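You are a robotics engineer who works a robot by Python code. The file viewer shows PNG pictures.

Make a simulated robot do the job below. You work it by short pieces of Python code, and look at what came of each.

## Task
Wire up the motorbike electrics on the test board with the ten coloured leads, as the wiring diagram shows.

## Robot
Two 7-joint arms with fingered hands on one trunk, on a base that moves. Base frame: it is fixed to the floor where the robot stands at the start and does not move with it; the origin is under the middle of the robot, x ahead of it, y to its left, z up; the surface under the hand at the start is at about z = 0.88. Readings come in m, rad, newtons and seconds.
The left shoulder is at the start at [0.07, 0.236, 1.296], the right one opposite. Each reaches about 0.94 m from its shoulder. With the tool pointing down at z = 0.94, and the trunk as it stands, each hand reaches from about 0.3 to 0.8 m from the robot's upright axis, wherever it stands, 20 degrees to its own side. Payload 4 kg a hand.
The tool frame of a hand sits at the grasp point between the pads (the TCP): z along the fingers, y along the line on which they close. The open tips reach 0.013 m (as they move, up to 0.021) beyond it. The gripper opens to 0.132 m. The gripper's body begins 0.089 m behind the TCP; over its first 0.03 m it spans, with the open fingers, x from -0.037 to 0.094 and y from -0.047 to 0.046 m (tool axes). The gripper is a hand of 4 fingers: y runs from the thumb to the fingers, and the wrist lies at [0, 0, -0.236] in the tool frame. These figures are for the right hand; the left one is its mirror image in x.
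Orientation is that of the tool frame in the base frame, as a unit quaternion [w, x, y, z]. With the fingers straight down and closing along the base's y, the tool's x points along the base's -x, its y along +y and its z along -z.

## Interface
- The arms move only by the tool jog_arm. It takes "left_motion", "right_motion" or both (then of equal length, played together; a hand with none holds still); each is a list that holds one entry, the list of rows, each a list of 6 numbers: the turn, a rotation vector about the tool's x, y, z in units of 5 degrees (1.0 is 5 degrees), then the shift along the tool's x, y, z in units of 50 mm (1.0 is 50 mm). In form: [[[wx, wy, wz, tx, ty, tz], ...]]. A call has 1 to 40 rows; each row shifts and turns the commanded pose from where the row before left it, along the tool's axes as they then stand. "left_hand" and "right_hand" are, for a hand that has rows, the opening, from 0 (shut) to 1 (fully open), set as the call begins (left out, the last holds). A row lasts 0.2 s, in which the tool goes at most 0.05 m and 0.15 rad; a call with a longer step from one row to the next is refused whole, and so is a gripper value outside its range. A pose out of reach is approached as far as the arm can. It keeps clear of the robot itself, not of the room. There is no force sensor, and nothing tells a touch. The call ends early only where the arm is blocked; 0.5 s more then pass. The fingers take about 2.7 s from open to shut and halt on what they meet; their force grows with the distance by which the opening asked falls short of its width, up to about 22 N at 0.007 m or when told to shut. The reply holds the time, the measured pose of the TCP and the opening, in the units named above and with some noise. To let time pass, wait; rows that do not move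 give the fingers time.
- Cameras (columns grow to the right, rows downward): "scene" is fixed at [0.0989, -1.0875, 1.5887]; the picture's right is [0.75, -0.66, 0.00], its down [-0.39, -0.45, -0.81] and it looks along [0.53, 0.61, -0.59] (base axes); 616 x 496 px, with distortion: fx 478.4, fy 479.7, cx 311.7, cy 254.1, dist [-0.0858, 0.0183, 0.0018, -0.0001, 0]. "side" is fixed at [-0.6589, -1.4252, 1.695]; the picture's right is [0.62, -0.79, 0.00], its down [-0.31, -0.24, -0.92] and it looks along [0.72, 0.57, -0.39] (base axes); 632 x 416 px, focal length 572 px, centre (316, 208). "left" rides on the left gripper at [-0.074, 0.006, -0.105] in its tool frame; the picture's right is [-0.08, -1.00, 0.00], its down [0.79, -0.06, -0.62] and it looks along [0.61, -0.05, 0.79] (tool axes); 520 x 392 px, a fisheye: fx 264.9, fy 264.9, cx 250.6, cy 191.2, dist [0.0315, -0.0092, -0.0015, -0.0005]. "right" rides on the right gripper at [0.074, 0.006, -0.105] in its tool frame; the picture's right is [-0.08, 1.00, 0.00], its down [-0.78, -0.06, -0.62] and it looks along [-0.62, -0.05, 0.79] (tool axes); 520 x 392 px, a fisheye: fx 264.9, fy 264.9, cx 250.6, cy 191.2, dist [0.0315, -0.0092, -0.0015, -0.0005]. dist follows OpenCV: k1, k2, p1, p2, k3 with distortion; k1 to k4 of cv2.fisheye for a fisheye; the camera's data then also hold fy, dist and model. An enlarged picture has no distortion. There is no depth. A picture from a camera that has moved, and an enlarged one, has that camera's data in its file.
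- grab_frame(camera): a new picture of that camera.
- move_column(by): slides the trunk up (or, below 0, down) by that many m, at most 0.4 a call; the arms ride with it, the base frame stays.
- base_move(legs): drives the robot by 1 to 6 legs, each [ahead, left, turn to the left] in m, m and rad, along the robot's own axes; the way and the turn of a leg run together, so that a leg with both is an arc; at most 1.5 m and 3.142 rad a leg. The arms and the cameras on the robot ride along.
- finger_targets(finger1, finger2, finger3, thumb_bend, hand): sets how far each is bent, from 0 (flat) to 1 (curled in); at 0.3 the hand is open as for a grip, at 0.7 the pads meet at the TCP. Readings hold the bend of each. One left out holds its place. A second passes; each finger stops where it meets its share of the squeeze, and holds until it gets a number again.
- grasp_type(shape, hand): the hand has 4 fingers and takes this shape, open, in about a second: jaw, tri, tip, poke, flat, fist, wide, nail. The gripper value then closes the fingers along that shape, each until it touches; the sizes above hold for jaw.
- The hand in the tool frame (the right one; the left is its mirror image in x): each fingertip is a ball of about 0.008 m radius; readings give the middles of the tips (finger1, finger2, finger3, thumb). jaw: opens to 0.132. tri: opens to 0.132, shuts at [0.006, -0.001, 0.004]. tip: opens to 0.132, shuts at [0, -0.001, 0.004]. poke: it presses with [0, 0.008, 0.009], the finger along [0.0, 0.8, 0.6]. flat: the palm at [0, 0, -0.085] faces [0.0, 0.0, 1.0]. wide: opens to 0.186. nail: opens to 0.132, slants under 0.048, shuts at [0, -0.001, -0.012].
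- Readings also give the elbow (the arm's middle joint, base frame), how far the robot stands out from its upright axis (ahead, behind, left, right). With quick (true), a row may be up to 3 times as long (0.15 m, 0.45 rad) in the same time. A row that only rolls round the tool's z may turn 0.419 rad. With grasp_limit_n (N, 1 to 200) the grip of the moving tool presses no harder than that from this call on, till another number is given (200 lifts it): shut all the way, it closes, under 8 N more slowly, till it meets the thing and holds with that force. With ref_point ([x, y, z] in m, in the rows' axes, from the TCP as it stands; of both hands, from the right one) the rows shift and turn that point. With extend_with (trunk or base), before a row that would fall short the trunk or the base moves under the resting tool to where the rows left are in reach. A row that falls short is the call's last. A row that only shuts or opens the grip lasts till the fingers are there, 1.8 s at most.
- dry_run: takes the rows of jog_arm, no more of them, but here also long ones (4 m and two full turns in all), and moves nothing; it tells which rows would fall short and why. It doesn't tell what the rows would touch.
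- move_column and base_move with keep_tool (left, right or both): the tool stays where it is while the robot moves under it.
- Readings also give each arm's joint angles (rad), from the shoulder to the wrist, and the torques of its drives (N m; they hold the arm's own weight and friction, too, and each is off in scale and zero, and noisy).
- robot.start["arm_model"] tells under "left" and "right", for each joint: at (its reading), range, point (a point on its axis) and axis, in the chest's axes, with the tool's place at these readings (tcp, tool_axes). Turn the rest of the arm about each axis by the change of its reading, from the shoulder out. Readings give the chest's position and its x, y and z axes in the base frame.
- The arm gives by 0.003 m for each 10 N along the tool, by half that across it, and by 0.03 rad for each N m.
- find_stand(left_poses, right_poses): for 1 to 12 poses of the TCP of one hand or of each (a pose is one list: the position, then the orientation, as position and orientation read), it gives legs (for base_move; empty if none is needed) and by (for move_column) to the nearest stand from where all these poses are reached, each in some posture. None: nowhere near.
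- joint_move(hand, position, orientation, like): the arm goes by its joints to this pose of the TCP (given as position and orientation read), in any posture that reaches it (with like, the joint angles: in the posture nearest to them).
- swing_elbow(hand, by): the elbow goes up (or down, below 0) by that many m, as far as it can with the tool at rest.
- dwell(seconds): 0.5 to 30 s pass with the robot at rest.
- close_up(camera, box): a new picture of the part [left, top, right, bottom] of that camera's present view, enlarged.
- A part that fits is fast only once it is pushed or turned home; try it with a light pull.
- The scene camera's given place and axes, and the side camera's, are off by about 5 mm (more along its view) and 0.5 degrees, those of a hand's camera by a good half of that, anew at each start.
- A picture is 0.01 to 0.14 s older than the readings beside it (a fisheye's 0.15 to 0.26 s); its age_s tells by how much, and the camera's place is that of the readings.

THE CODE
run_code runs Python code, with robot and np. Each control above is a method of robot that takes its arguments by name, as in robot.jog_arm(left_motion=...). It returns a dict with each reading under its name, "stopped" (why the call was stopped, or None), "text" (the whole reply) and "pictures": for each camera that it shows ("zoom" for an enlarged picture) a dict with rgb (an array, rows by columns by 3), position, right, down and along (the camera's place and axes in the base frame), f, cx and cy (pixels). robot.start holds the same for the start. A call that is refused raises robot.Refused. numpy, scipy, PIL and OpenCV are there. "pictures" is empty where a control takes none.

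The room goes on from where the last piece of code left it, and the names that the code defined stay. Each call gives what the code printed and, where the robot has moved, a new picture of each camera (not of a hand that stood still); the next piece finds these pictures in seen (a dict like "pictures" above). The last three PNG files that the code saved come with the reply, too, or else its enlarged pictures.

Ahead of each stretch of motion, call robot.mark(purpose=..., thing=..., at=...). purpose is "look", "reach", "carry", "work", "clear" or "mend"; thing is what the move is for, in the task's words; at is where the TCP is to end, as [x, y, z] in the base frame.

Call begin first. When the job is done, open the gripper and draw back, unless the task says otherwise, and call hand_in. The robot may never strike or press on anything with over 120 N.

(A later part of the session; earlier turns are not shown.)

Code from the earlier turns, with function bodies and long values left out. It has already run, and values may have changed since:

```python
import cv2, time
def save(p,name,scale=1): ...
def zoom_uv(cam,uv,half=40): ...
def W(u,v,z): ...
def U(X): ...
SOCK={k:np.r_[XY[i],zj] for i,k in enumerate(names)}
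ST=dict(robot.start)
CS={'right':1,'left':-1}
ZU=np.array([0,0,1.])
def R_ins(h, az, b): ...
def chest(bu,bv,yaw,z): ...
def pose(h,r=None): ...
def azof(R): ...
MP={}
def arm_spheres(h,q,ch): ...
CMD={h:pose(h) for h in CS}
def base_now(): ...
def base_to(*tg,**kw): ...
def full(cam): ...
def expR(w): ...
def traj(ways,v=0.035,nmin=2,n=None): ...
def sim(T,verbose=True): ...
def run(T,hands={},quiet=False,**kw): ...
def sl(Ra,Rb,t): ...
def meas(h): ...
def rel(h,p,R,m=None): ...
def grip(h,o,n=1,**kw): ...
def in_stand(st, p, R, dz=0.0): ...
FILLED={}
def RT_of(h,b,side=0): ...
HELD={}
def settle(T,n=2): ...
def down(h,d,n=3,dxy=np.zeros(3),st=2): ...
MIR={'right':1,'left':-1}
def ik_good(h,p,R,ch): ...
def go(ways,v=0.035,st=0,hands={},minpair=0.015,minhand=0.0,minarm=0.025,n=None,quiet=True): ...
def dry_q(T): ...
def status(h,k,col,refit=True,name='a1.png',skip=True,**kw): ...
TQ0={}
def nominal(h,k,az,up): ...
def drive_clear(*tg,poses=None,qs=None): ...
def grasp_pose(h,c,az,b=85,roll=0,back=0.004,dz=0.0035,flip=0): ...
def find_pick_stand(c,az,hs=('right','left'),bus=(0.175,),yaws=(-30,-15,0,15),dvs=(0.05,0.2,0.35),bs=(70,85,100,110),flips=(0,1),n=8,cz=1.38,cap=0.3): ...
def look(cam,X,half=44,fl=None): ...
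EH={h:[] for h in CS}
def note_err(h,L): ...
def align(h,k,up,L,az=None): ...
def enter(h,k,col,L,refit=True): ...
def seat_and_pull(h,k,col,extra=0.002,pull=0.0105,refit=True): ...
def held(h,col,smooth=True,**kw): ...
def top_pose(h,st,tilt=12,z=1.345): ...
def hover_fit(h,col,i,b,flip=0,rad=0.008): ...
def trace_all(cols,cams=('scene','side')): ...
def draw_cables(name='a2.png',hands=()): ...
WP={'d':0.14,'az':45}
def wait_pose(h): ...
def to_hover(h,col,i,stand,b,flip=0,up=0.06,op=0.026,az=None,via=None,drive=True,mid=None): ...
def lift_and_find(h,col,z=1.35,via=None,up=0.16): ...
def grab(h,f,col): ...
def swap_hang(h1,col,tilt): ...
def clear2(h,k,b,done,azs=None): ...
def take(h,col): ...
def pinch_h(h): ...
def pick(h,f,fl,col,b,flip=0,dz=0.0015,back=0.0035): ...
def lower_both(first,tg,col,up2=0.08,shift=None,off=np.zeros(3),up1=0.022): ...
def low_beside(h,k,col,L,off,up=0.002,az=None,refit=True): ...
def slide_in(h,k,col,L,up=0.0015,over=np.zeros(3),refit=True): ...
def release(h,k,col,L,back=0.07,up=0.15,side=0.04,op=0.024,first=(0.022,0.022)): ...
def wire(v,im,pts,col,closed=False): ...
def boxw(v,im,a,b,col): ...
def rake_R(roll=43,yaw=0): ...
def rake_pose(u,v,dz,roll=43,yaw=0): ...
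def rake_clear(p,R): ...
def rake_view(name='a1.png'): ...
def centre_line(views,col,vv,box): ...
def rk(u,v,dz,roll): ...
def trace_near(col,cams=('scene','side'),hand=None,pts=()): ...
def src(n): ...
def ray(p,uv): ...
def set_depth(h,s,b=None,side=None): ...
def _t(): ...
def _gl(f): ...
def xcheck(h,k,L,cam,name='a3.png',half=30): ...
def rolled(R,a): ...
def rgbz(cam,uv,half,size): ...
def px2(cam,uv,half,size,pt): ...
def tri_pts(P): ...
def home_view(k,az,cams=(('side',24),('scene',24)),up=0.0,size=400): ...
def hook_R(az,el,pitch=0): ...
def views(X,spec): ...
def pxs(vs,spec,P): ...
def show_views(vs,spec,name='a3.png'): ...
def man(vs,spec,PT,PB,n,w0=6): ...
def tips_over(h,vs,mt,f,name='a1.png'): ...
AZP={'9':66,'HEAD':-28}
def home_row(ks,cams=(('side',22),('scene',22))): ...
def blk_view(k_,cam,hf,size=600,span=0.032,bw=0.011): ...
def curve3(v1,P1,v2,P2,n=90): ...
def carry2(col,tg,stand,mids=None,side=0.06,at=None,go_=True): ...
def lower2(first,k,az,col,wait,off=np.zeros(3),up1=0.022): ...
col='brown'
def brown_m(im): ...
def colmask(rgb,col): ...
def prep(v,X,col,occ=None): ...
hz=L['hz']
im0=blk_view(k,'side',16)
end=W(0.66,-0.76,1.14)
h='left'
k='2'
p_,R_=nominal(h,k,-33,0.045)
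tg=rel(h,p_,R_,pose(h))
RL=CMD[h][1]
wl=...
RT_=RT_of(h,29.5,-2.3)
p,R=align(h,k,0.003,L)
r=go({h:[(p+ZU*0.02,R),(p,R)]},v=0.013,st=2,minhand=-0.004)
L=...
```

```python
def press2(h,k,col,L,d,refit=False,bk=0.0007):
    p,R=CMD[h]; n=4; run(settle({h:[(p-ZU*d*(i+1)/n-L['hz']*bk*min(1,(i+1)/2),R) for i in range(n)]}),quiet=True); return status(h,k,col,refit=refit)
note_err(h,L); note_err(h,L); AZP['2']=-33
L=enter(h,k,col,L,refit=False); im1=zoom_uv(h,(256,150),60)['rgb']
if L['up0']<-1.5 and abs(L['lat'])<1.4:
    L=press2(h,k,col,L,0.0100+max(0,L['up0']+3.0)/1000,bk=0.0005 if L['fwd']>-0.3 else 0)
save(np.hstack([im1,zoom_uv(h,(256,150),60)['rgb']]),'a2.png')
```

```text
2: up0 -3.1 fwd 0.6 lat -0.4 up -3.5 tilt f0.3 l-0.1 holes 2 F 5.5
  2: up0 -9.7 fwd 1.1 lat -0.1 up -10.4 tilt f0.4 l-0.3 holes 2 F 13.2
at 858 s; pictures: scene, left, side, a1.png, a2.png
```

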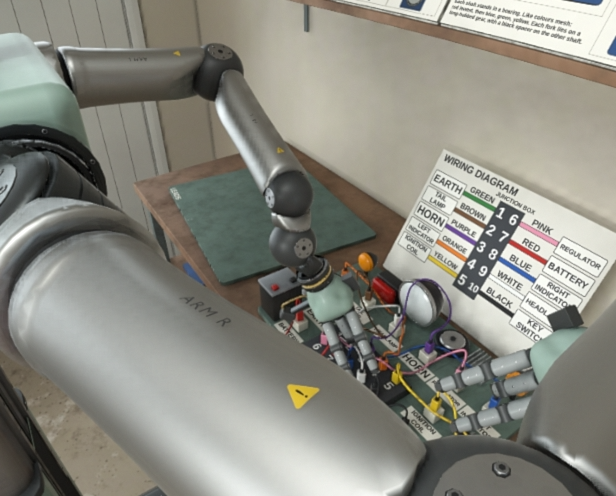

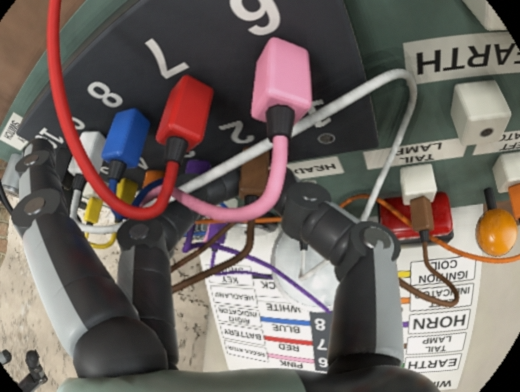

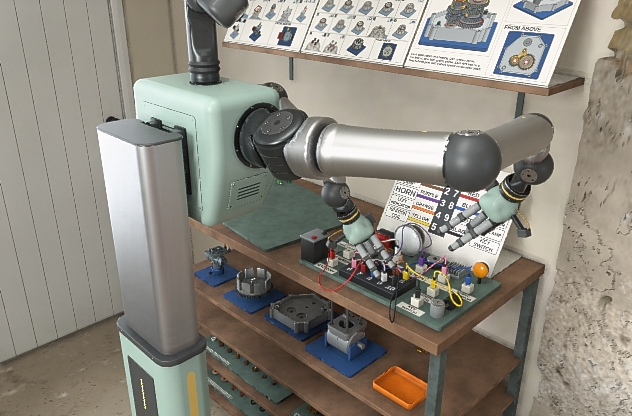

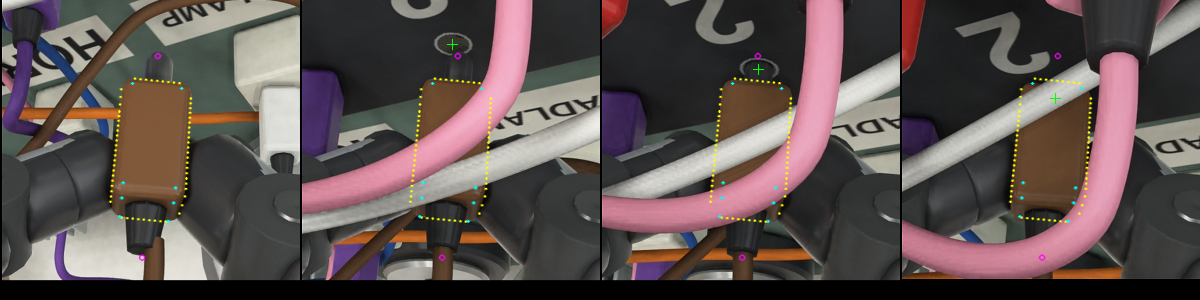

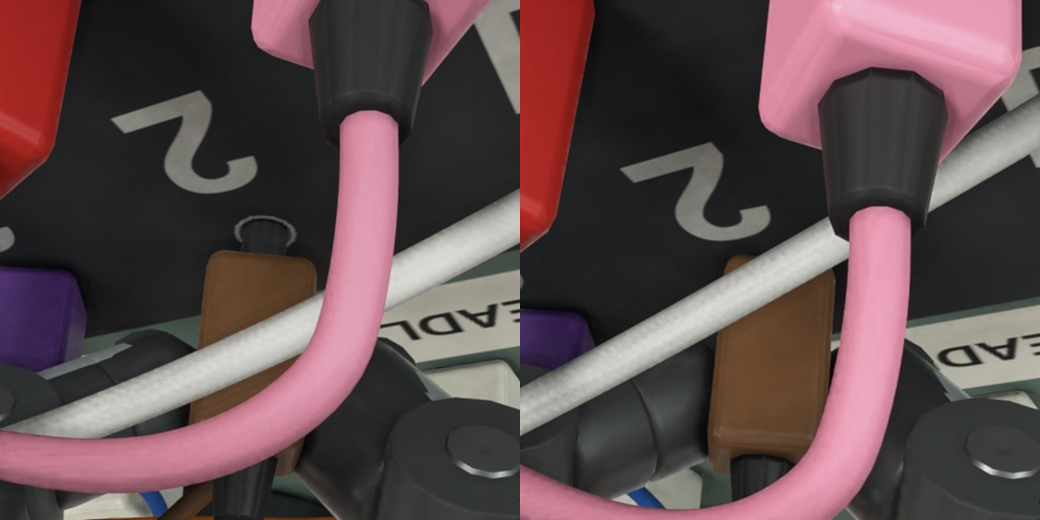

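```python
L=seat_and_pull(h,k,col,extra=0.002,pull=0.0098,refit=False)
if L['up0']<-8.4:
    p,R=CMD[h]; hz=L['hz']; robot.mark(purpose='clear',thing='brown plug in socket 2',at=[float(x) for x in W(0.62,-0.50,1.14)])
    grip(h,0.0215/0.132,n=2); FILLED[k]=col; HELD.pop(h,None); TQ0.pop(h,None)
    r=go({h:[(p-hz*0.014+ZU*0.035,R),(p-hz*0.028+ZU*0.085,R)]},v=0.02,minhand=-0.004)
    save(look('scene',W(0.66,-0.58,0.96),75)['rgb'],'a2.png'); save(look('side',W(0.66,-0.58,0.96),48)['rgb'],'a3.png')
```

```text
pressed 15.4
  2: up0 -9.3 fwd -0.0 lat -0.0 up -9.3 tilt f-0.1 l-0.5 holes 2 F 0.1
 grip left t 860.6 open 0.0212 [0.02, 0.62, 0.02, 0.64] [-0.0002, 0.0199, 0.0055] [0.0002, -0.0198, 0.0038]
at 863 s; pictures: scene, left, side, a1.png, a2.png, a3.png
```

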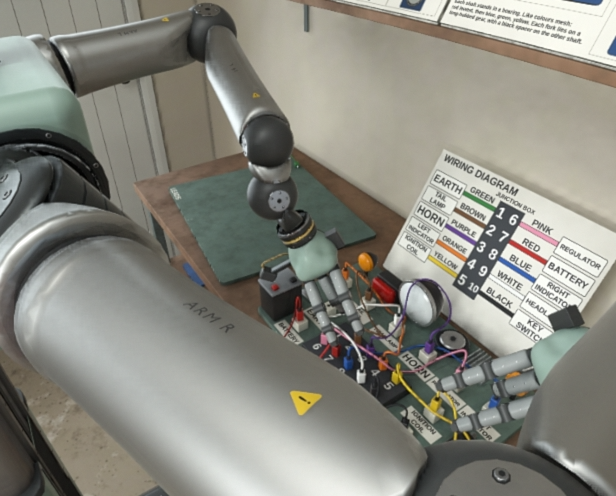

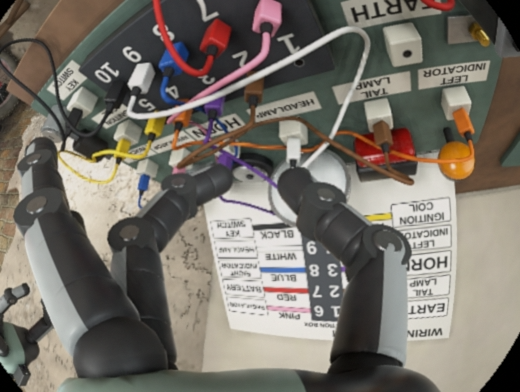

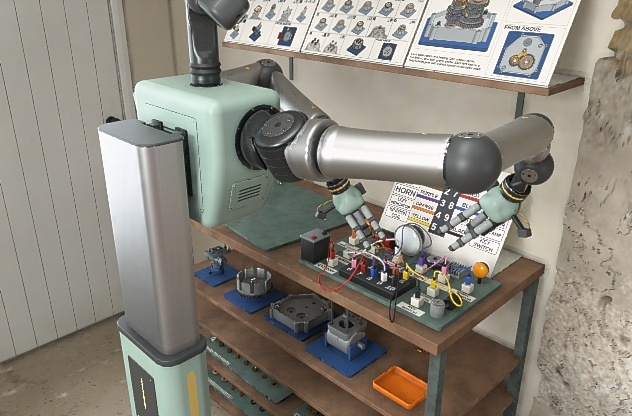

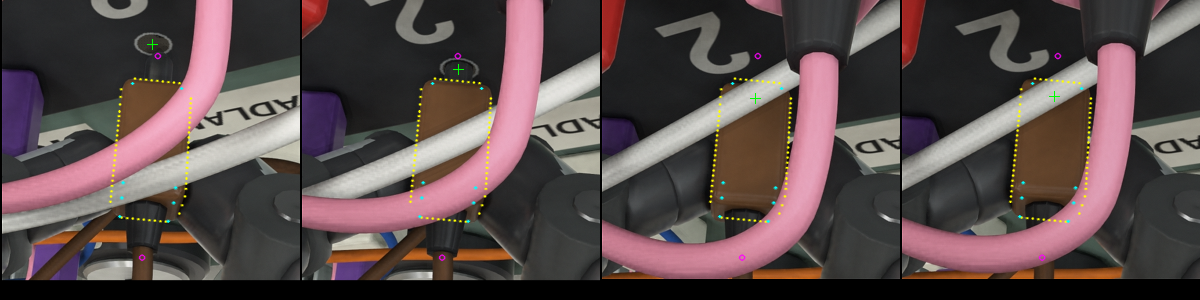

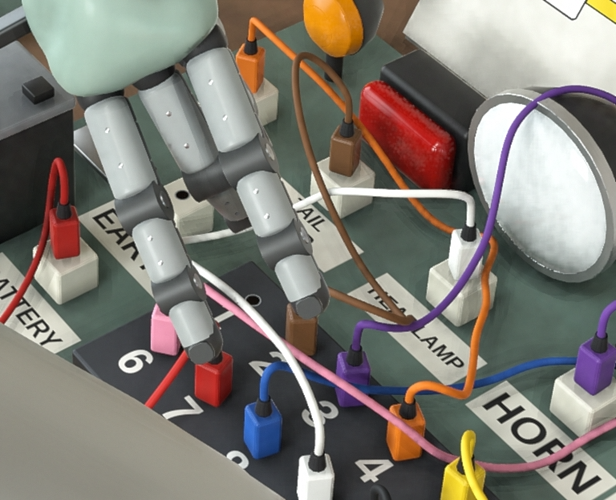

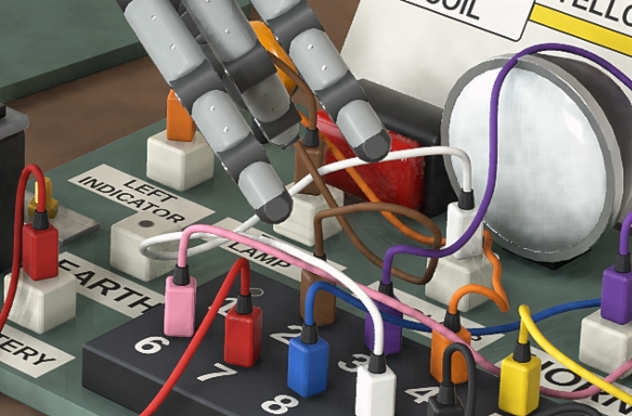

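```python
save(np.hstack([blk_view('2','side',16),blk_view('2','scene',22),blk_view('2','left',36)]),'a1.png')
save(look('scene',W(0.97,0.2,0.9),45)['rgb'],'a2.png')
c_,Rp=MP['green'][0]; print(np.round(U(c_),3),azof(Rp))
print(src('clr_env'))
res=find_pick_stand(c_,azof(Rp),hs=('left','right'),yaws=(-40,-30,-20,-10,0,15,30),dvs=(-0.05,0.1,0.22,0.35),bs=(75,90,105),n=14)
```

```text
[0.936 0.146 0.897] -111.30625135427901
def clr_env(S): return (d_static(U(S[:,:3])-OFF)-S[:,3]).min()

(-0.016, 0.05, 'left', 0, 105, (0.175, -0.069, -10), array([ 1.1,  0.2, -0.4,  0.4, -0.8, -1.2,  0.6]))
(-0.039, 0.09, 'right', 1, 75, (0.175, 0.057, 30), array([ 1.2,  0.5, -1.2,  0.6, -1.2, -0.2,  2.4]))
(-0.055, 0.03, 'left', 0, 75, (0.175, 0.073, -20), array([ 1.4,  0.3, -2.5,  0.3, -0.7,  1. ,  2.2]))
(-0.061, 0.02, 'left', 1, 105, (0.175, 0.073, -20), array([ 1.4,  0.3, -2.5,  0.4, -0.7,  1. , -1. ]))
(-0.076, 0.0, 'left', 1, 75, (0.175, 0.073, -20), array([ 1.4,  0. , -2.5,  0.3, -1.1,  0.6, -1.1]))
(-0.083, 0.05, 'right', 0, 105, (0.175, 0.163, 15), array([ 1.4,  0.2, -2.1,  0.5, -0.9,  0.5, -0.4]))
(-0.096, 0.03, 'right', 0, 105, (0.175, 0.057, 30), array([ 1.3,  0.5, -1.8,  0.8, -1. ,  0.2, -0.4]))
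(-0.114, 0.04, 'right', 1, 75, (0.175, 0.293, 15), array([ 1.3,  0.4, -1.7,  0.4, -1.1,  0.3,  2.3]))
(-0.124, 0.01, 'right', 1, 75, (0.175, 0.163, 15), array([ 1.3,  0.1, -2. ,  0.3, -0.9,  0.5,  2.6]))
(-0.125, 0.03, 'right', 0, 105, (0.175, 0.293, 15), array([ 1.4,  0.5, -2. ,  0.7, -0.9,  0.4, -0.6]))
at 863 s; pictures: a1.png, a2.png
```

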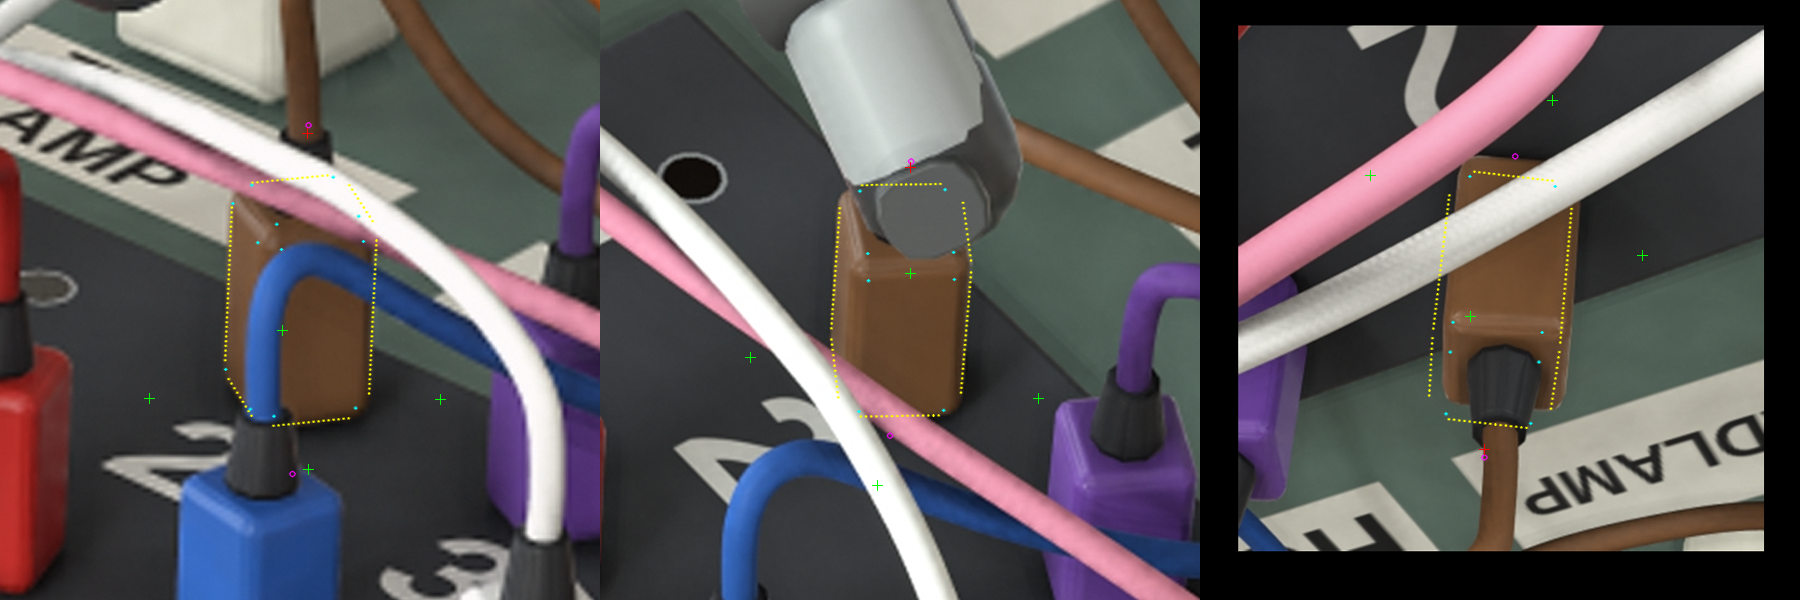

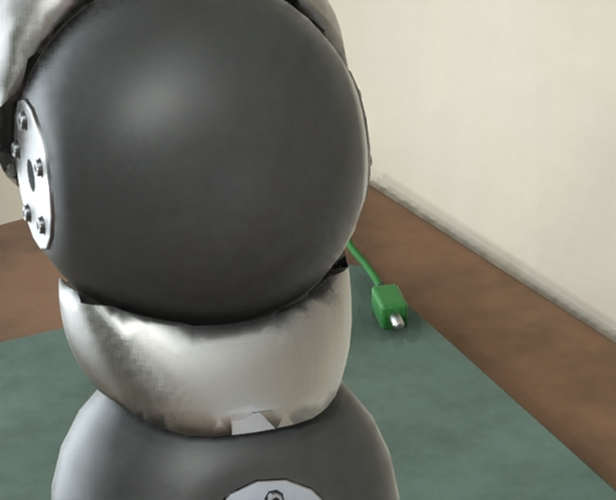

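```python
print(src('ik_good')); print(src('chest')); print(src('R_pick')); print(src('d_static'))
for cz in (1.28,1.20):
    print(cz); res=find_pick_stand(c_,azof(Rp),hs=('left',),yaws=(-40,-30,-20,-10),dvs=(0.05,0.15,0.25),bs=(80,90,100),n=8,cz=cz)
```

```text
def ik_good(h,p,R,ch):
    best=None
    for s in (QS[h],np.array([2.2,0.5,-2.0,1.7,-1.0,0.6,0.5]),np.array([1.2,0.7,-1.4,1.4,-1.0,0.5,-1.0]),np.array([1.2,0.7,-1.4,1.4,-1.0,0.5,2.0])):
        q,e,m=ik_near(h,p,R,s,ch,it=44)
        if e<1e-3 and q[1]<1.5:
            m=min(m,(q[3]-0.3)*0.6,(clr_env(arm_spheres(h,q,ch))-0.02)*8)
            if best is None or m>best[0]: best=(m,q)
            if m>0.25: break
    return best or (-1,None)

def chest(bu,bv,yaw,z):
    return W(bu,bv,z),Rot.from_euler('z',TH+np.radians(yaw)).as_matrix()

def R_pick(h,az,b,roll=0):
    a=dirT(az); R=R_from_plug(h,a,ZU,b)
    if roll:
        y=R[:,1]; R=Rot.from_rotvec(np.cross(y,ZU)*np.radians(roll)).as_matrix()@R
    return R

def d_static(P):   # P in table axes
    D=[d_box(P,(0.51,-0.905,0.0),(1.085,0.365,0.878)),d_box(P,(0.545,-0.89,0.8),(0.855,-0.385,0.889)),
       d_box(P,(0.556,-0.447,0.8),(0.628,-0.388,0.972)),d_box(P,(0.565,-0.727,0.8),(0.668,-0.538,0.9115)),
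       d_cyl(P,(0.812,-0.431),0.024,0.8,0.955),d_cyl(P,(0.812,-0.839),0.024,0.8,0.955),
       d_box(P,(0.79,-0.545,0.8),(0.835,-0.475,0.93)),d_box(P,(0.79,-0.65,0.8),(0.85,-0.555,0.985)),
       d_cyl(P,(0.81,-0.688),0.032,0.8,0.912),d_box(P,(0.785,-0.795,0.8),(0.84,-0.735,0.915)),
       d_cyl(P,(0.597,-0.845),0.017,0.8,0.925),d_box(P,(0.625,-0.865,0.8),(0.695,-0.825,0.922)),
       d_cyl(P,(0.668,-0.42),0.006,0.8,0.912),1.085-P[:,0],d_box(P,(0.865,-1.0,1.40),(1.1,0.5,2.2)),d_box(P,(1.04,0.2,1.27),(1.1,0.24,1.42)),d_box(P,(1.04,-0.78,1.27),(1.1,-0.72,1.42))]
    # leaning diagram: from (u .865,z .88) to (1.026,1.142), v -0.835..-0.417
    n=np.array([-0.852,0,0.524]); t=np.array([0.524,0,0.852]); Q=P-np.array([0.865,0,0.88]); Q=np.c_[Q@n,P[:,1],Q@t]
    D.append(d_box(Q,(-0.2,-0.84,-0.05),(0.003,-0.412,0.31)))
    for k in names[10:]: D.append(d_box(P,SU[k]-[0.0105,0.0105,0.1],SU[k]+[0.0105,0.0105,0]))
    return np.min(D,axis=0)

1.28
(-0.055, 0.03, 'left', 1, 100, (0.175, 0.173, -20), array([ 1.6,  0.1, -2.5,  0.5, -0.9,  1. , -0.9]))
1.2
at 863 s; pictures: none, as the robot has not moved
```

```python
import itertools,time
azg=azof(Rp); res=[]; t0=time.time()
for h_,fp,b_,rl in itertools.product(('left','right'),(0,1),(68,76,84,96,104,112),(-7,7)):
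    p_,R_=grasp_pose(h_,c_,azg,b=b_,roll=rl,flip=fp,dz=0.002); p0_,R0_=grasp_pose(h_,c_,azg,b=b_,roll=0,flip=fp)
    if U(R_[:,2])[0]<U(R0_[:,2])[0]: continue
    wr=U(p_-R_[:,2]*0.236); zz=U(R_[:,2])
    for yaw_ in ((-35,-25,-15,-5) if h_=='left' else (5,15,25,35)):
        for dv in (-0.12,0,0.12):
            sh=expR(ZU*np.radians(yaw_))@np.array([0.07,-0.236*MIR[h_],0]); bv=wr[1]-sh[1]+dv
            ch_=chest(0.18,bv,yaw_,1.38)
            if np.linalg.norm(wr-np.array([0.18+sh[0],bv+sh[1],1.38]))>0.69: continue
            m,q=ik_good(h_,p_,R_,ch_)
            if m>0.1: res.append((round(float(m),2),h_,fp,b_,rl,(0.18,round(float(bv),3),yaw_),np.round(q,1).tolist()))
res.sort(key=lambda t:-(min(t[0],0.3)-0.006*abs(t[3]-90)))
for x in res[:18]: print(x)
print(time.time()-t0, ST.get('stands_out'), [k_ for k_ in ST if 'out' in k_ or 'stand' in k_])
```

```text
(0.45, 'left', 0, 84, 7, (0.18, -0.089, -35), [1.2, 1.2, -1.6, 1.1, -1.0, 0.2, 1.7])
(0.4, 'left', 0, 84, 7, (0.18, 0.031, -35), [1.2, 1.1, -1.6, 1.1, -1.1, 0.1, 1.8])
(0.35, 'left', 0, 84, 7, (0.18, 0.151, -35), [1.2, 0.8, -1.6, 1.0, -1.1, -0.0, 2.0])
(0.3, 'left', 0, 84, 7, (0.18, -0.121, -25), [1.3, 1.0, -1.7, 0.8, -1.1, 0.2, 1.5])
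(0.35, 'left', 0, 84, 7, (0.18, -0.001, -25), [1.3, 0.8, -1.6, 0.9, -1.1, 0.1, 1.7])
(0.44, 'left', 0, 96, 7, (0.18, -0.136, -35), [1.2, 1.3, -1.6, 1.2, -1.0, -0.0, 1.7])
(0.35, 'left', 0, 96, 7, (0.18, -0.016, -35), [1.2, 1.1, -1.6, 1.2, -1.1, -0.2, 1.9])
(0.39, 'left', 0, 96, 7, (0.18, -0.167, -25), [1.2, 1.0, -1.6, 1.0, -1.1, -0.0, 1.6])
(0.33, 'left', 0, 96, 7, (0.18, -0.047, -25), [1.3, 0.9, -1.6, 1.0, -1.1, -0.1, 1.8])
(0.47, 'left', 1, 84, -7, (0.18, -0.135, -35), [1.3, 1.3, -1.8, 1.2, -1.0, -0.0, -1.4])
(0.41, 'left', 1, 84, -7, (0.18, -0.015, -35), [1.3, 1.1, -1.8, 1.2, -1.1, -0.1, -1.2])
(0.36, 'left', 1, 84, -7, (0.18, 0.105, -35), [1.4, 0.9, -1.8, 1.1, -1.1, -0.1, -1.0])
(0.41, 'left', 1, 84, -7, (0.18, -0.167, -25), [1.3, 1.0, -1.8, 1.0, -1.0, 0.0, -1.5])
(0.4, 'left', 1, 84, -7, (0.18, -0.047, -25), [1.4, 0.9, -1.8, 1.1, -1.1, -0.1, -1.3])
(0.36, 'left', 1, 84, -7, (0.18, 0.073, -25), [1.4, 0.6, -1.9, 0.9, -1.1, -0.0, -1.1])
(0.47, 'left', 1, 96, -7, (0.18, -0.089, -35), [1.3, 1.3, -1.8, 1.1, -1.0, 0.2, -1.4])
(0.47, 'left', 1, 96, -7, (0.18, 0.031, -35), [1.3, 1.1, -1.8, 1.2, -1.0, 0.1, -1.2])
(0.45, 'left', 1, 96, -7, (0.18, 0.151, -35), [1.4, 0.8, -1.8, 1.1, -1.0, 0.1, -1.1])
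3.9743030071258545 None ['stands out', "left joints allow a turn about the tool's z of", "right joints allow a turn about the tool's z of", 'right hand out of reach, approached as far as the arm can']
at 863 s; pictures: none, as the robot has not moved
```

```python
print(ST['stands out'])
for st_ in ((0.17,0.0,-25),(0.17,0.05,-30),(0.175,0.0,-25),(0.16,0.05,-35),(0.17,0.08,-35),(0.15,0.05,-40)):
    print(st_,[(b_,rl,round(float(ik_good('left',*grasp_pose('left',c_,azg,b=b_,roll=rl,dz=0.002),chest(*st_,1.38))[0]),2)) for b_ in (85,90) for rl in (0,3,5)])
import glob,os
fs=sorted(glob.glob('**/*scene*.png',recursive=True),key=os.path.getmtime); print(len(fs),fs[-3:],os.getcwd())
```

```text
[0.55, 0.288, 0.319, 0.64]
(0.17, 0.0, -25) [(85, 0, 0.1), (85, 3, 0.21), (85, 5, 0.25), (90, 0, 0.14), (90, 3, 0.25), (90, 5, 0.29)]
(0.17, 0.05, -30) [(85, 0, 0.21), (85, 3, 0.28), (85, 5, 0.33), (90, 0, 0.24), (90, 3, 0.28), (90, 5, 0.3)]
(0.175, 0.0, -25) [(85, 0, 0.14), (85, 3, 0.25), (85, 5, 0.28), (90, 0, 0.18), (90, 3, 0.26), (90, 5, 0.31)]
(0.16, 0.05, -35) [(85, 0, 0.25), (85, 3, 0.32), (85, 5, 0.35), (90, 0, 0.25), (90, 3, 0.29), (90, 5, 0.32)]
(0.17, 0.08, -35) [(85, 0, 0.27), (85, 3, 0.31), (85, 5, 0.34), (90, 0, 0.29), (90, 3, 0.28), (90, 5, 0.31)]
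(0.15, 0.05, -40) [(85, 0, 0.26), (85, 3, 0.33), (85, 5, 0.37), (90, 0, 0.27), (90, 3, 0.31), (90, 5, 0.34)]
378 ['pics/1341_scene.png', 'pics/2719_scene.png', 'm_scene.png'] /workdir/runs/start0
at 863 s; pictures: none, as the robot has not moved
```

```python
fs=sorted(glob.glob('pics/*_scene.png'),key=lambda s:int(os.path.basename(s).split('_')[0])); print(len(fs),fs[-40:])
fsn=full('scene')
for zt in (0.20,0.25,0.30,0.35):
    out=[]
    for uv in ((88,463),(137,425),(184,431),(233,478)):
        d_=ray(fsn,np.array(uv,float)); X_=fsn['position']+d_*((zt-fsn['position'][2])/d_[2]); out.append(np.round(U(X_)[:2]-[0.168,-0.247],3).tolist())
    print(zt,out)
print([ (k_,type(v)) for k_,v in robot.start.items() if k_ not in ('pictures','text')][:60])
```

```text
377 ['pics/3595_scene.png', 'pics/3606_scene.png', 'pics/3609_scene.png', 'pics/3615_scene.png', 'pics/3626_scene.png', 'pics/3643_scene.png', 'pics/3649_scene.png', 'pics/3655_scene.png', 'pics/3664_scene.png', 'pics/3671_scene.png', 'pics/3683_scene.png', 'pics/3689_scene.png', 'pics/3697_scene.png', 'pics/3701_scene.png', 'pics/3705_scene.png', 'pics/3713_scene.png', 'pics/3720_scene.png', 'pics/3726_scene.png', 'pics/3730_scene.png', 'pics/3735_scene.png', 'pics/3787_scene.png', 'pics/3798_scene.png', 'pics/3802_scene.png', 'pics/3813_scene.png', 'pics/3818_scene.png', 'pics/3829_scene.png', 'pics/3836_scene.png', 'pics/3840_scene.png', 'pics/3848_scene.png', 'pics/3852_scene.png', 'pics/3866_scene.png', 'pics/3879_scene.png', 'pics/3883_scene.png', 'pics/3899_scene.png', 'pics/3903_scene.png', 'pics/3916_scene.png', 'pics/3926_scene.png', 'pics/3930_scene.png', 'pics/3933_scene.png', 'pics/3937_scene.png']
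0.2 [[-0.09, 0.22], [0.086, 0.269], [0.21, 0.162], [0.271, -0.072]]
0.25 [[-0.085, 0.182], [0.085, 0.23], [0.205, 0.127], [0.264, -0.099]]
0.3 [[-0.079, 0.145], [0.084, 0.191], [0.199, 0.091], [0.256, -0.126]]
0.35 [[-0.074, 0.107], [0.083, 0.152], [0.194, 0.056], [0.249, -0.152]]
[('stopped', <class 'NoneType'>), ('time_s', <class 'float'>), ('left_position', <class 'list'>), ('left_orientation', <class 'list'>), ('left_opening', <class 'float'>), ('left_shape', <class 'str'>), ('left_bend', <class 'list'>), ('left_fingertips', <class 'list'>), ('left_joint angles', <class 'list'>), ('left_joint torques', <class 'list'>), ('left_elbow', <class 'list'>), ('right_position', <class 'list'>), ('right_orientation', <class 'list'>), ('right_opening', <class 'float'>), ('right_shape', <class 'str'>), ('right_bend', <class 'list'>), ('right_fingertips', <class 'list'>), ('right_joint angles', <class 'list'>), ('right_joint torques', <class 'list'>), ('right_elbow', <class 'list'>), ('trunk travel left (down, up)', <class 'list'>), ('robot x, y, heading', <class 'list'>), ('stands out', <class 'list'>), ('chest position', <class 'list'>), ('chest axes', <class 'list'>), ('arm_model', <class 'dict'>)]
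at 863 s; pictures: none, as the robot has not moved
```

```python
for uv in ((10,326),(80,300),(150,274)):
    d_=ray(fsn,np.array(uv,float)); X_=fsn['position']+d_*((0-fsn['position'][2])/d_[2]); print(np.round(U(X_),2))
for st_ in ((0.155,0.10,-35),(0.155,0.14,-35),(0.15,0.14,-38)):
    ch_=chest(*st_,1.38); out=[]
    for rl in (0,3,5):
        m,q=ik_good('left',*grasp_pose('left',c_,azg,b=90,roll=rl,dz=0.002),ch_); out.append(round(float(m),2))
    A=U(arm_spheres('left',q,ch_)[:,:3]); print(st_,out,np.round(q,1),'arm max v',A[:,1].max().round(2),'max z',A[:,2].max().round(2),'top',np.round(U(top_pose('left',st_)[0]),2))
```

```text
[-0.09  1.04  0.  ]
[0.24 1.04 0.  ]
[ 0.61  1.04 -0.  ]
(0.155, 0.1, -35) [0.19, 0.27, 0.3] [ 1.3  0.8 -1.6  0.8 -1.2 -0.   1.9] arm max v 0.3 max z 1.36 top [ 0.64 -0.14  1.34]
(0.155, 0.14, -35) [0.12, 0.24, 0.28] [ 1.3  0.7 -1.6  0.8 -1.2 -0.   1.9] arm max v 0.3 max z 1.36 top [ 0.64 -0.1   1.34]
(0.15, 0.14, -38) [0.17, 0.25, 0.3] [ 1.3  0.8 -1.6  0.8 -1.2 -0.   1.9] arm max v 0.31 max z 1.36 top [ 0.62 -0.12  1.34]
at 863 s; pictures: none, as the robot has not moved
```

```python
grasp_pose0=grasp_pose; ROLL={'a':4}
def grasp_pose(h,c,az,b=85,roll=0,back=0.004,dz=0.0035,flip=0): return grasp_pose0(h,c,az,b=b,roll=ROLL['a'],back=back,dz=dz,flip=flip)
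h='left'; col='green'; stand=(0.155,0.08,-35); pg,Rg=grasp_pose(h,c_,azg,b=90); print(np.round(U(Rg.T),2))
pre=in_stand(stand,W(0.78,0.11,1.06),Rg); p,R=CMD[h]; pre=(pre[0],sl(R,pre[1],0.8))
WP.update(d=0.14,az=45); wp=wait_pose('right'); wp=(wp[0]+ZU*0.05,wp[1])
robot.mark(purpose='reach',thing='green lead on the mat',at=[float(x) for x in pg])
T=traj({h:[(p+W(-0.01,0.03,0.075),sl(R,pre[1],0.12)),(W(0.63,-0.35,1.13),sl(R,pre[1],0.55)),pre],'right':[wp]},v=0.04); rep,pair=sim(T); print(np.round(U(pre[0]),3),np.round(U(wp[0]),3))
if pair>0.03 and min(rep[h_][1] for h_ in CS)>0.04 and min(rep[h_][2] for h_ in CS)>0.02 and dry_q(T):
    run(T,hands={h:0.026/0.132,'right':0.036/0.132})
    legs=[(0.115,-0.18,-16),stand]
    if drive_clear(*legs): base_to(*legs)
```

```text
[[ 0.36  0.93 -0.  ]
 [ 0.93 -0.36  0.07]
 [ 0.06 -0.03 -1.  ]]
 sim left jm,arm,hand,err [0.127 0.214 0.099 0.   ] [ 1.81  1.21 -1.9   2.   -1.34 -0.12  2.13]
 sim right jm,arm,hand,err [0.161 0.217 0.137 0.   ] [ 1.72  0.77 -1.68  2.35 -1.1  -0.31  0.74]
 sim rows 20 pair 0.155
[ 0.644 -0.092  1.06 ] [ 0.614 -0.532  1.12 ]
 ran left t 867.8 err [ 1.6 -1.   0.3] 0.07 open 0.0248 q [ 1.96  1.18 -2.09  2.02 -1.27 -0.1   2.15]
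 ran right t 867.8 err [-0.7 -0.6 -1.8] 0.42 open 0.0346 q [ 1.95  0.73 -1.95  2.37 -0.91 -0.28  0.77]
 drive clearance 0.088 max base u 0.155
base [  0.163   0.088 -35.536] None t 871.9
at 872 s; pictures: scene, right, left, side
```

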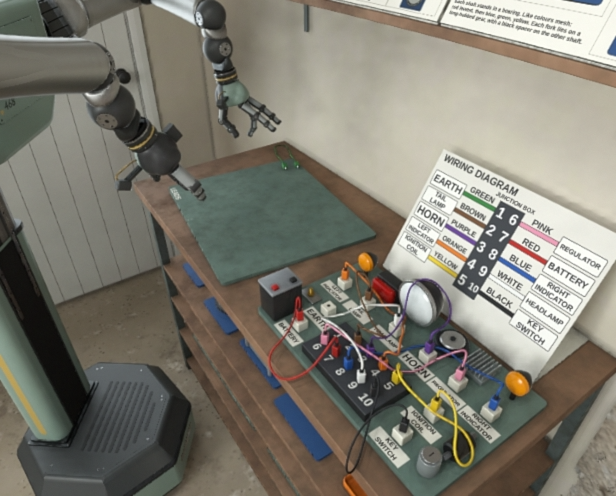

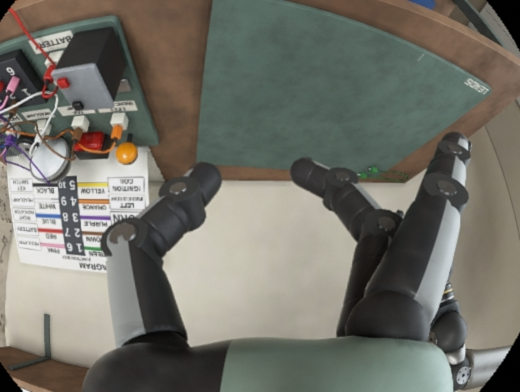

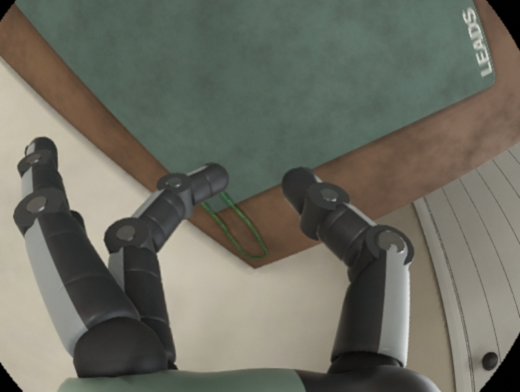

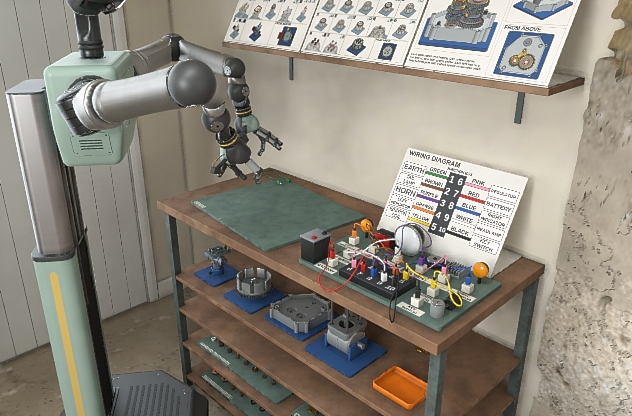

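```python
ims=[robot.grab_frame(camera=c)['pictures'][c]['rgb'] for c in ['scene','side','left','right']]
import cv2
def pad(im,h=500,w=640):
    o=np.zeros((h,w,3),np.uint8); o[:im.shape[0],:im.shape[1]]=im; return o
save(np.vstack([np.hstack([pad(ims[0]),pad(ims[1])]),np.hstack([pad(ims[2]),pad(ims[3])])]),'a1.png')
print(MP['green'], [U(m[0]) for m in MP['green']], base_now(), U(meas('left')[0]), U(meas('right')[0]))
```

```text
[(array([0.9469, 0.0307, 0.8969]), array([[-0.4747,  0.8801, -0.0085],
       [-0.8801, -0.4745,  0.0188],
       [ 0.0125,  0.0164,  0.9998]])), (array([0.9826, 0.0124, 0.8969]), array([[-0.4665,  0.8844, -0.0166],
       [-0.8844, -0.466 ,  0.0273],
       [ 0.0163,  0.0274,  0.9995]]))] [array([0.936 , 0.1464, 0.8969]), array([0.9737, 0.1326, 0.8969])] (np.float64(0.16278555284300414), np.float64(0.08769585956929507), np.float64(-35.53630303384144)) [0.7815 0.1088 1.06  ] [ 0.5014 -0.2297  1.1204]
at 872 s; pictures: a1.png
```

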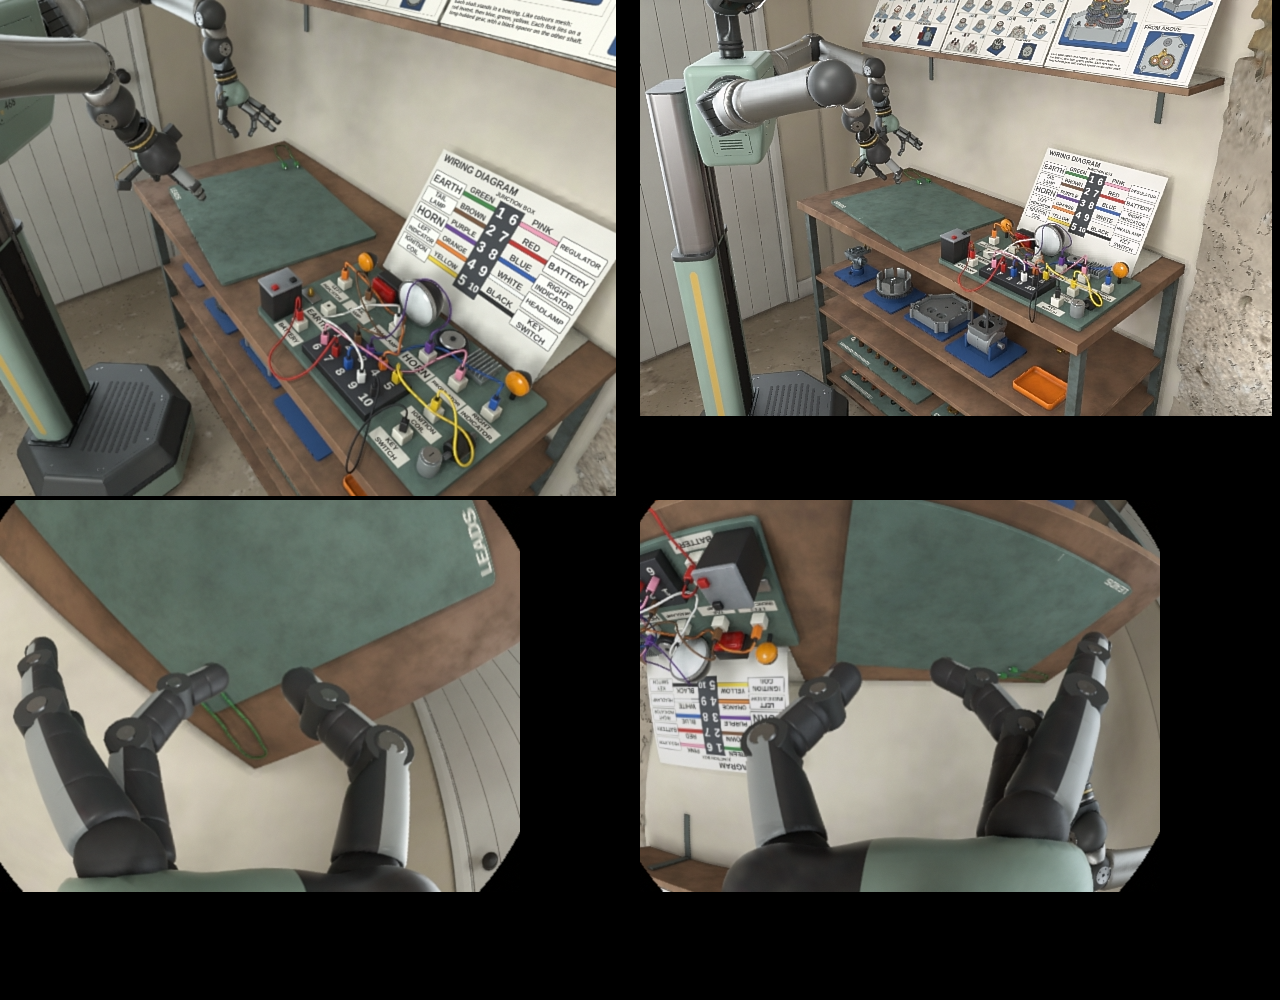

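```python
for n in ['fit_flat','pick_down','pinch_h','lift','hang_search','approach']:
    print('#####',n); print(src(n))
pg,Rg=grasp_pose(h,c_,azg,b=90,flip=0); print(h,col,U(pg),azg)
T=settle(traj({h:[(W(0.87,0.135,1.0),Rg),(pg+ZU*0.06,Rg),(pg,Rg)]}),2); print(sim(T))
```

```text
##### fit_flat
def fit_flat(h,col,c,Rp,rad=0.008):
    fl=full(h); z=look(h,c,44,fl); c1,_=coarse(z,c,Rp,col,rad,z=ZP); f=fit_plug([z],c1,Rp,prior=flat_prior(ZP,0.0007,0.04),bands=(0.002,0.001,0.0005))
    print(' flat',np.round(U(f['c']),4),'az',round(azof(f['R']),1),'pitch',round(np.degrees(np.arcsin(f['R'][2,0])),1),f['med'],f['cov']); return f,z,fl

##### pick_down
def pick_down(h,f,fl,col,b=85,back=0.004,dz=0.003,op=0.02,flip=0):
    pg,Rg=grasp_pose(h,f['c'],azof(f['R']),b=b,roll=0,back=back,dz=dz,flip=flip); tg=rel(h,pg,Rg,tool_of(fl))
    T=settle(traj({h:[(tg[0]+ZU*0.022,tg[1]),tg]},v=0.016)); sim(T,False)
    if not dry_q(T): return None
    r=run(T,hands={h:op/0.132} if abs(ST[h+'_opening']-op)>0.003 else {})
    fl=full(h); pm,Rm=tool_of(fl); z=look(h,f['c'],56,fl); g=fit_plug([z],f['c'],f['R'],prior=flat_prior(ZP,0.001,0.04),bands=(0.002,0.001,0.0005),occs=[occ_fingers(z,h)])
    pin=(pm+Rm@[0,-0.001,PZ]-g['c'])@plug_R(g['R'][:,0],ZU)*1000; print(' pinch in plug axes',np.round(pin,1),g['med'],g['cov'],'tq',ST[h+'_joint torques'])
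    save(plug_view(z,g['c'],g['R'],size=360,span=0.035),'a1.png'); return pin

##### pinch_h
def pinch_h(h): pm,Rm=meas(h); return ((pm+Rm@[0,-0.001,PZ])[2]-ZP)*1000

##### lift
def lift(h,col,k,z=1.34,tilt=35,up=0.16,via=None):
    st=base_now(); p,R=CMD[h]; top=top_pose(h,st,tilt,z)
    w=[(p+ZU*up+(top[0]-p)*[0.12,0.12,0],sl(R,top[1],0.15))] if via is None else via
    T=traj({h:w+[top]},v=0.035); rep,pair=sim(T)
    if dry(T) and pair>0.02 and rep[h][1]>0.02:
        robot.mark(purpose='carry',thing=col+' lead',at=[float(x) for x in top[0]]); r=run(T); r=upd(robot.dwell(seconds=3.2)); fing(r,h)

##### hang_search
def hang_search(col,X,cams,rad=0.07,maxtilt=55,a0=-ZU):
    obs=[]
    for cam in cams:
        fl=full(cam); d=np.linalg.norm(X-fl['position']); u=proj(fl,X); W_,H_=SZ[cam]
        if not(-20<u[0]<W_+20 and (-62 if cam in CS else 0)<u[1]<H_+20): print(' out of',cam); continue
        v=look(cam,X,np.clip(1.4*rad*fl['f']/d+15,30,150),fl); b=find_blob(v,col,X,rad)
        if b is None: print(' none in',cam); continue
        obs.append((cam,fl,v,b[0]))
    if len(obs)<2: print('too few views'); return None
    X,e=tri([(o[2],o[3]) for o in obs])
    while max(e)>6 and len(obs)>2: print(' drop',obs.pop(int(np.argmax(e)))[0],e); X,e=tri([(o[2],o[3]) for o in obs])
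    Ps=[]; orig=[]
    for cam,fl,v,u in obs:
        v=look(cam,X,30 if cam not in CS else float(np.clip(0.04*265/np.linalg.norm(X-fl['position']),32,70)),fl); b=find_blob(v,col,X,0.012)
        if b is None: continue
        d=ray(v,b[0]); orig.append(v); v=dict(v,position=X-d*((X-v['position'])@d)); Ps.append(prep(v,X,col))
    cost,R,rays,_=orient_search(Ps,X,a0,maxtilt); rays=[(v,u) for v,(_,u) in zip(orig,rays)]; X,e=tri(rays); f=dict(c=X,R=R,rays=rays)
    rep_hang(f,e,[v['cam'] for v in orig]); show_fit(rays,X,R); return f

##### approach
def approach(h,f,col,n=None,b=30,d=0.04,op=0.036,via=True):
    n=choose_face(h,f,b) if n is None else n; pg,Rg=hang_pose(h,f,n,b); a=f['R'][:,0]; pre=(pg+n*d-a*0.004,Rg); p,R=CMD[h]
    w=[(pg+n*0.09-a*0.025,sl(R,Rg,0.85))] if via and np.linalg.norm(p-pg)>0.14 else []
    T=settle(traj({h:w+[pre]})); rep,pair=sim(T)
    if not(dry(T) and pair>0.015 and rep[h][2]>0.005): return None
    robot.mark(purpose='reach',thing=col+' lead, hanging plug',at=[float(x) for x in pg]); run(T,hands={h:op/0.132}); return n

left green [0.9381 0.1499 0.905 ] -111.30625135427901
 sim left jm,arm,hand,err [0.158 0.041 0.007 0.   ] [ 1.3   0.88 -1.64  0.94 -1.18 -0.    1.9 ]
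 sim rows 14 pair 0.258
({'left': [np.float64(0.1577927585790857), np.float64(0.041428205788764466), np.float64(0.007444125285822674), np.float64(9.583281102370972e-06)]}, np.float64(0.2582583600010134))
at 872 s; pictures: none, as the robot has not moved
```

```python
r=to_hover(h,col,0,None,90,drive=False,via=(W(0.87,0.135,1.0),Rg))
if r is not None: f,fl=hover_fit(h,col,0,90)
```

```text
wait {'d': 0.14, 'az': 45} 0.131
 sim left jm,arm,hand,err [0.163 0.042 0.031 0.   ] [ 1.47  0.94 -1.76  1.07 -1.25  0.04  1.98]
 sim right jm,arm,hand,err [0.164 0.315 0.162 0.   ] [ 1.55  0.77 -1.68  2.29 -1.05 -0.44  0.61]
 sim rows 11 pair 0.26
 ran left t 874.9 err [-0.7  1.9 -0.6] 0.13 open 0.0248 q [ 1.67  0.92 -2.15  1.16 -1.07  0.21  2.12]
 ran right t 874.9 err [-1.5 -0.6 -1.8] 0.32 open 0.0346 q [ 1.81  0.71 -2.    2.31 -0.83 -0.41  0.67]
 flat [0.9356 0.1479 0.8969] az -109.2 pitch 1.0 [0.22] [0.77]
at 875 s; pictures: scene, right, left, side, a1.png
```

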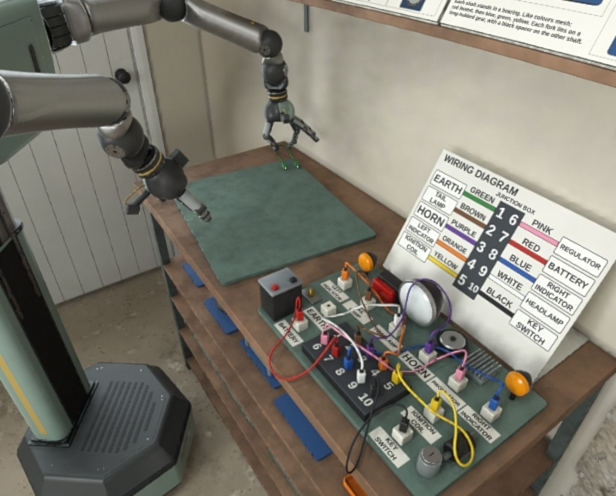

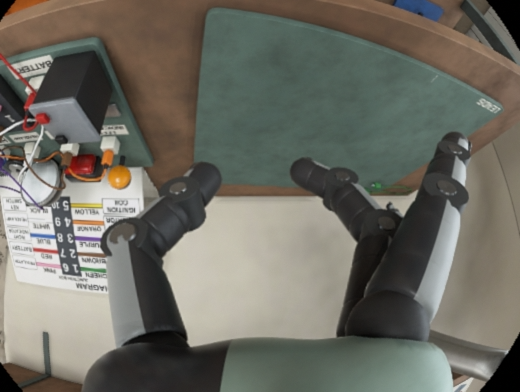

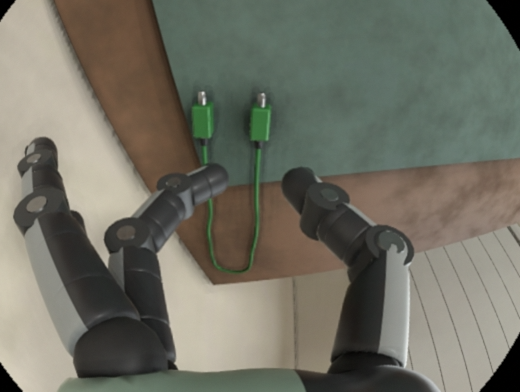

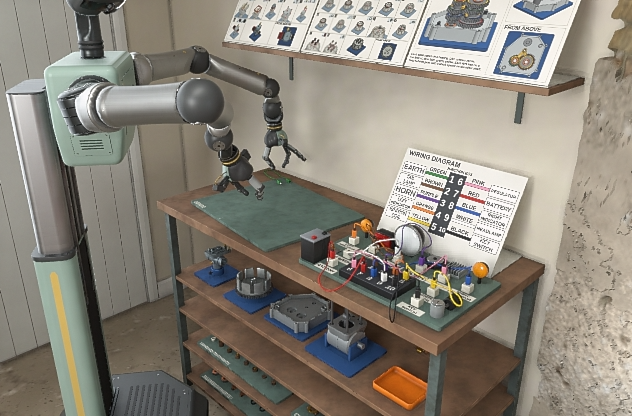

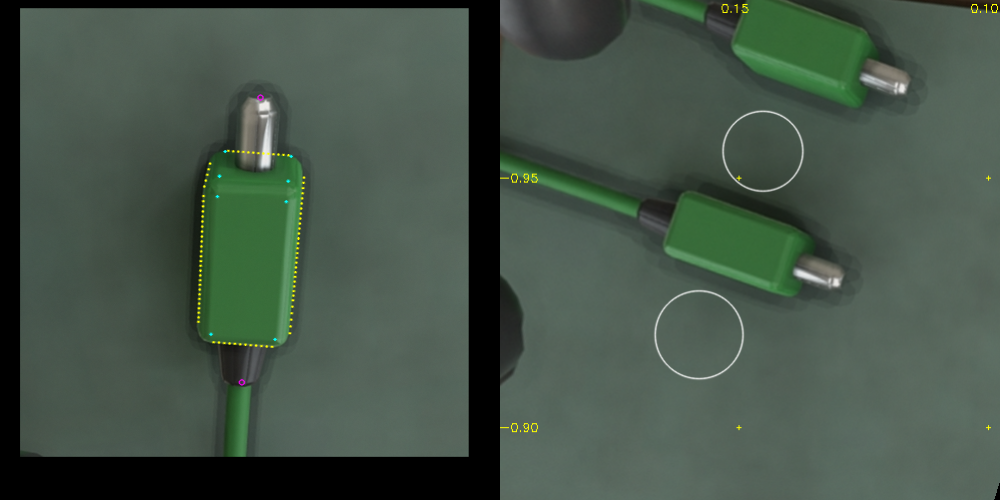

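```python
ok=pick(h,f,fl,col,90); print(ok)
p,R=CMD[h]; st=base_now(); top=top_pose(h,st,12,1.35); print(U(top[0]))
via=[(p+ZU*0.06+(W(0.88,0.14,1)-p)*[0.3,0.3,0],R),(W(0.83,0.125,1.04),sl(R,top[1],0.08)),(W(0.72,0.07,1.15),sl(R,top[1],0.35))]
T=traj({h:via+[top]},v=0.035); print(sim(T))
```

```text
ran left t 876.7 err [-0.4  0.8  3.5] 0.19 open 0.0203 q [ 1.52  0.86 -2.12  1.04 -0.97  0.21  2.14]
 pinch in plug axes [-3.6 -0.2  5.4] [0.21] [0.72] tq [19.41, -1.37, 7.11, -0.47, 0.96, -0.13, -0.09]
  height 3.9
 grip left t 878.0 open 0.0091 [0.1, 0.69, 0.1, 0.66] [0.0001, 0.0103, 0.005] [-0.0006, -0.0136, 0.0035]
True
[ 0.6403 -0.1557  1.35  ]
 sim left jm,arm,hand,err [0.058 0.029 0.011 0.   ] [ 2.46  0.42 -1.99  1.69 -1.23  0.72  0.44]
 sim rows 35 pair 0.133
({'left': [np.float64(0.058052160308398326), np.float64(0.02946081061516946), np.float64(0.010756437545344895), np.float64(4.30791890787237e-05)]}, np.float64(0.13349229909963978))
at 878 s; pictures: scene, left, side, a1.png
```

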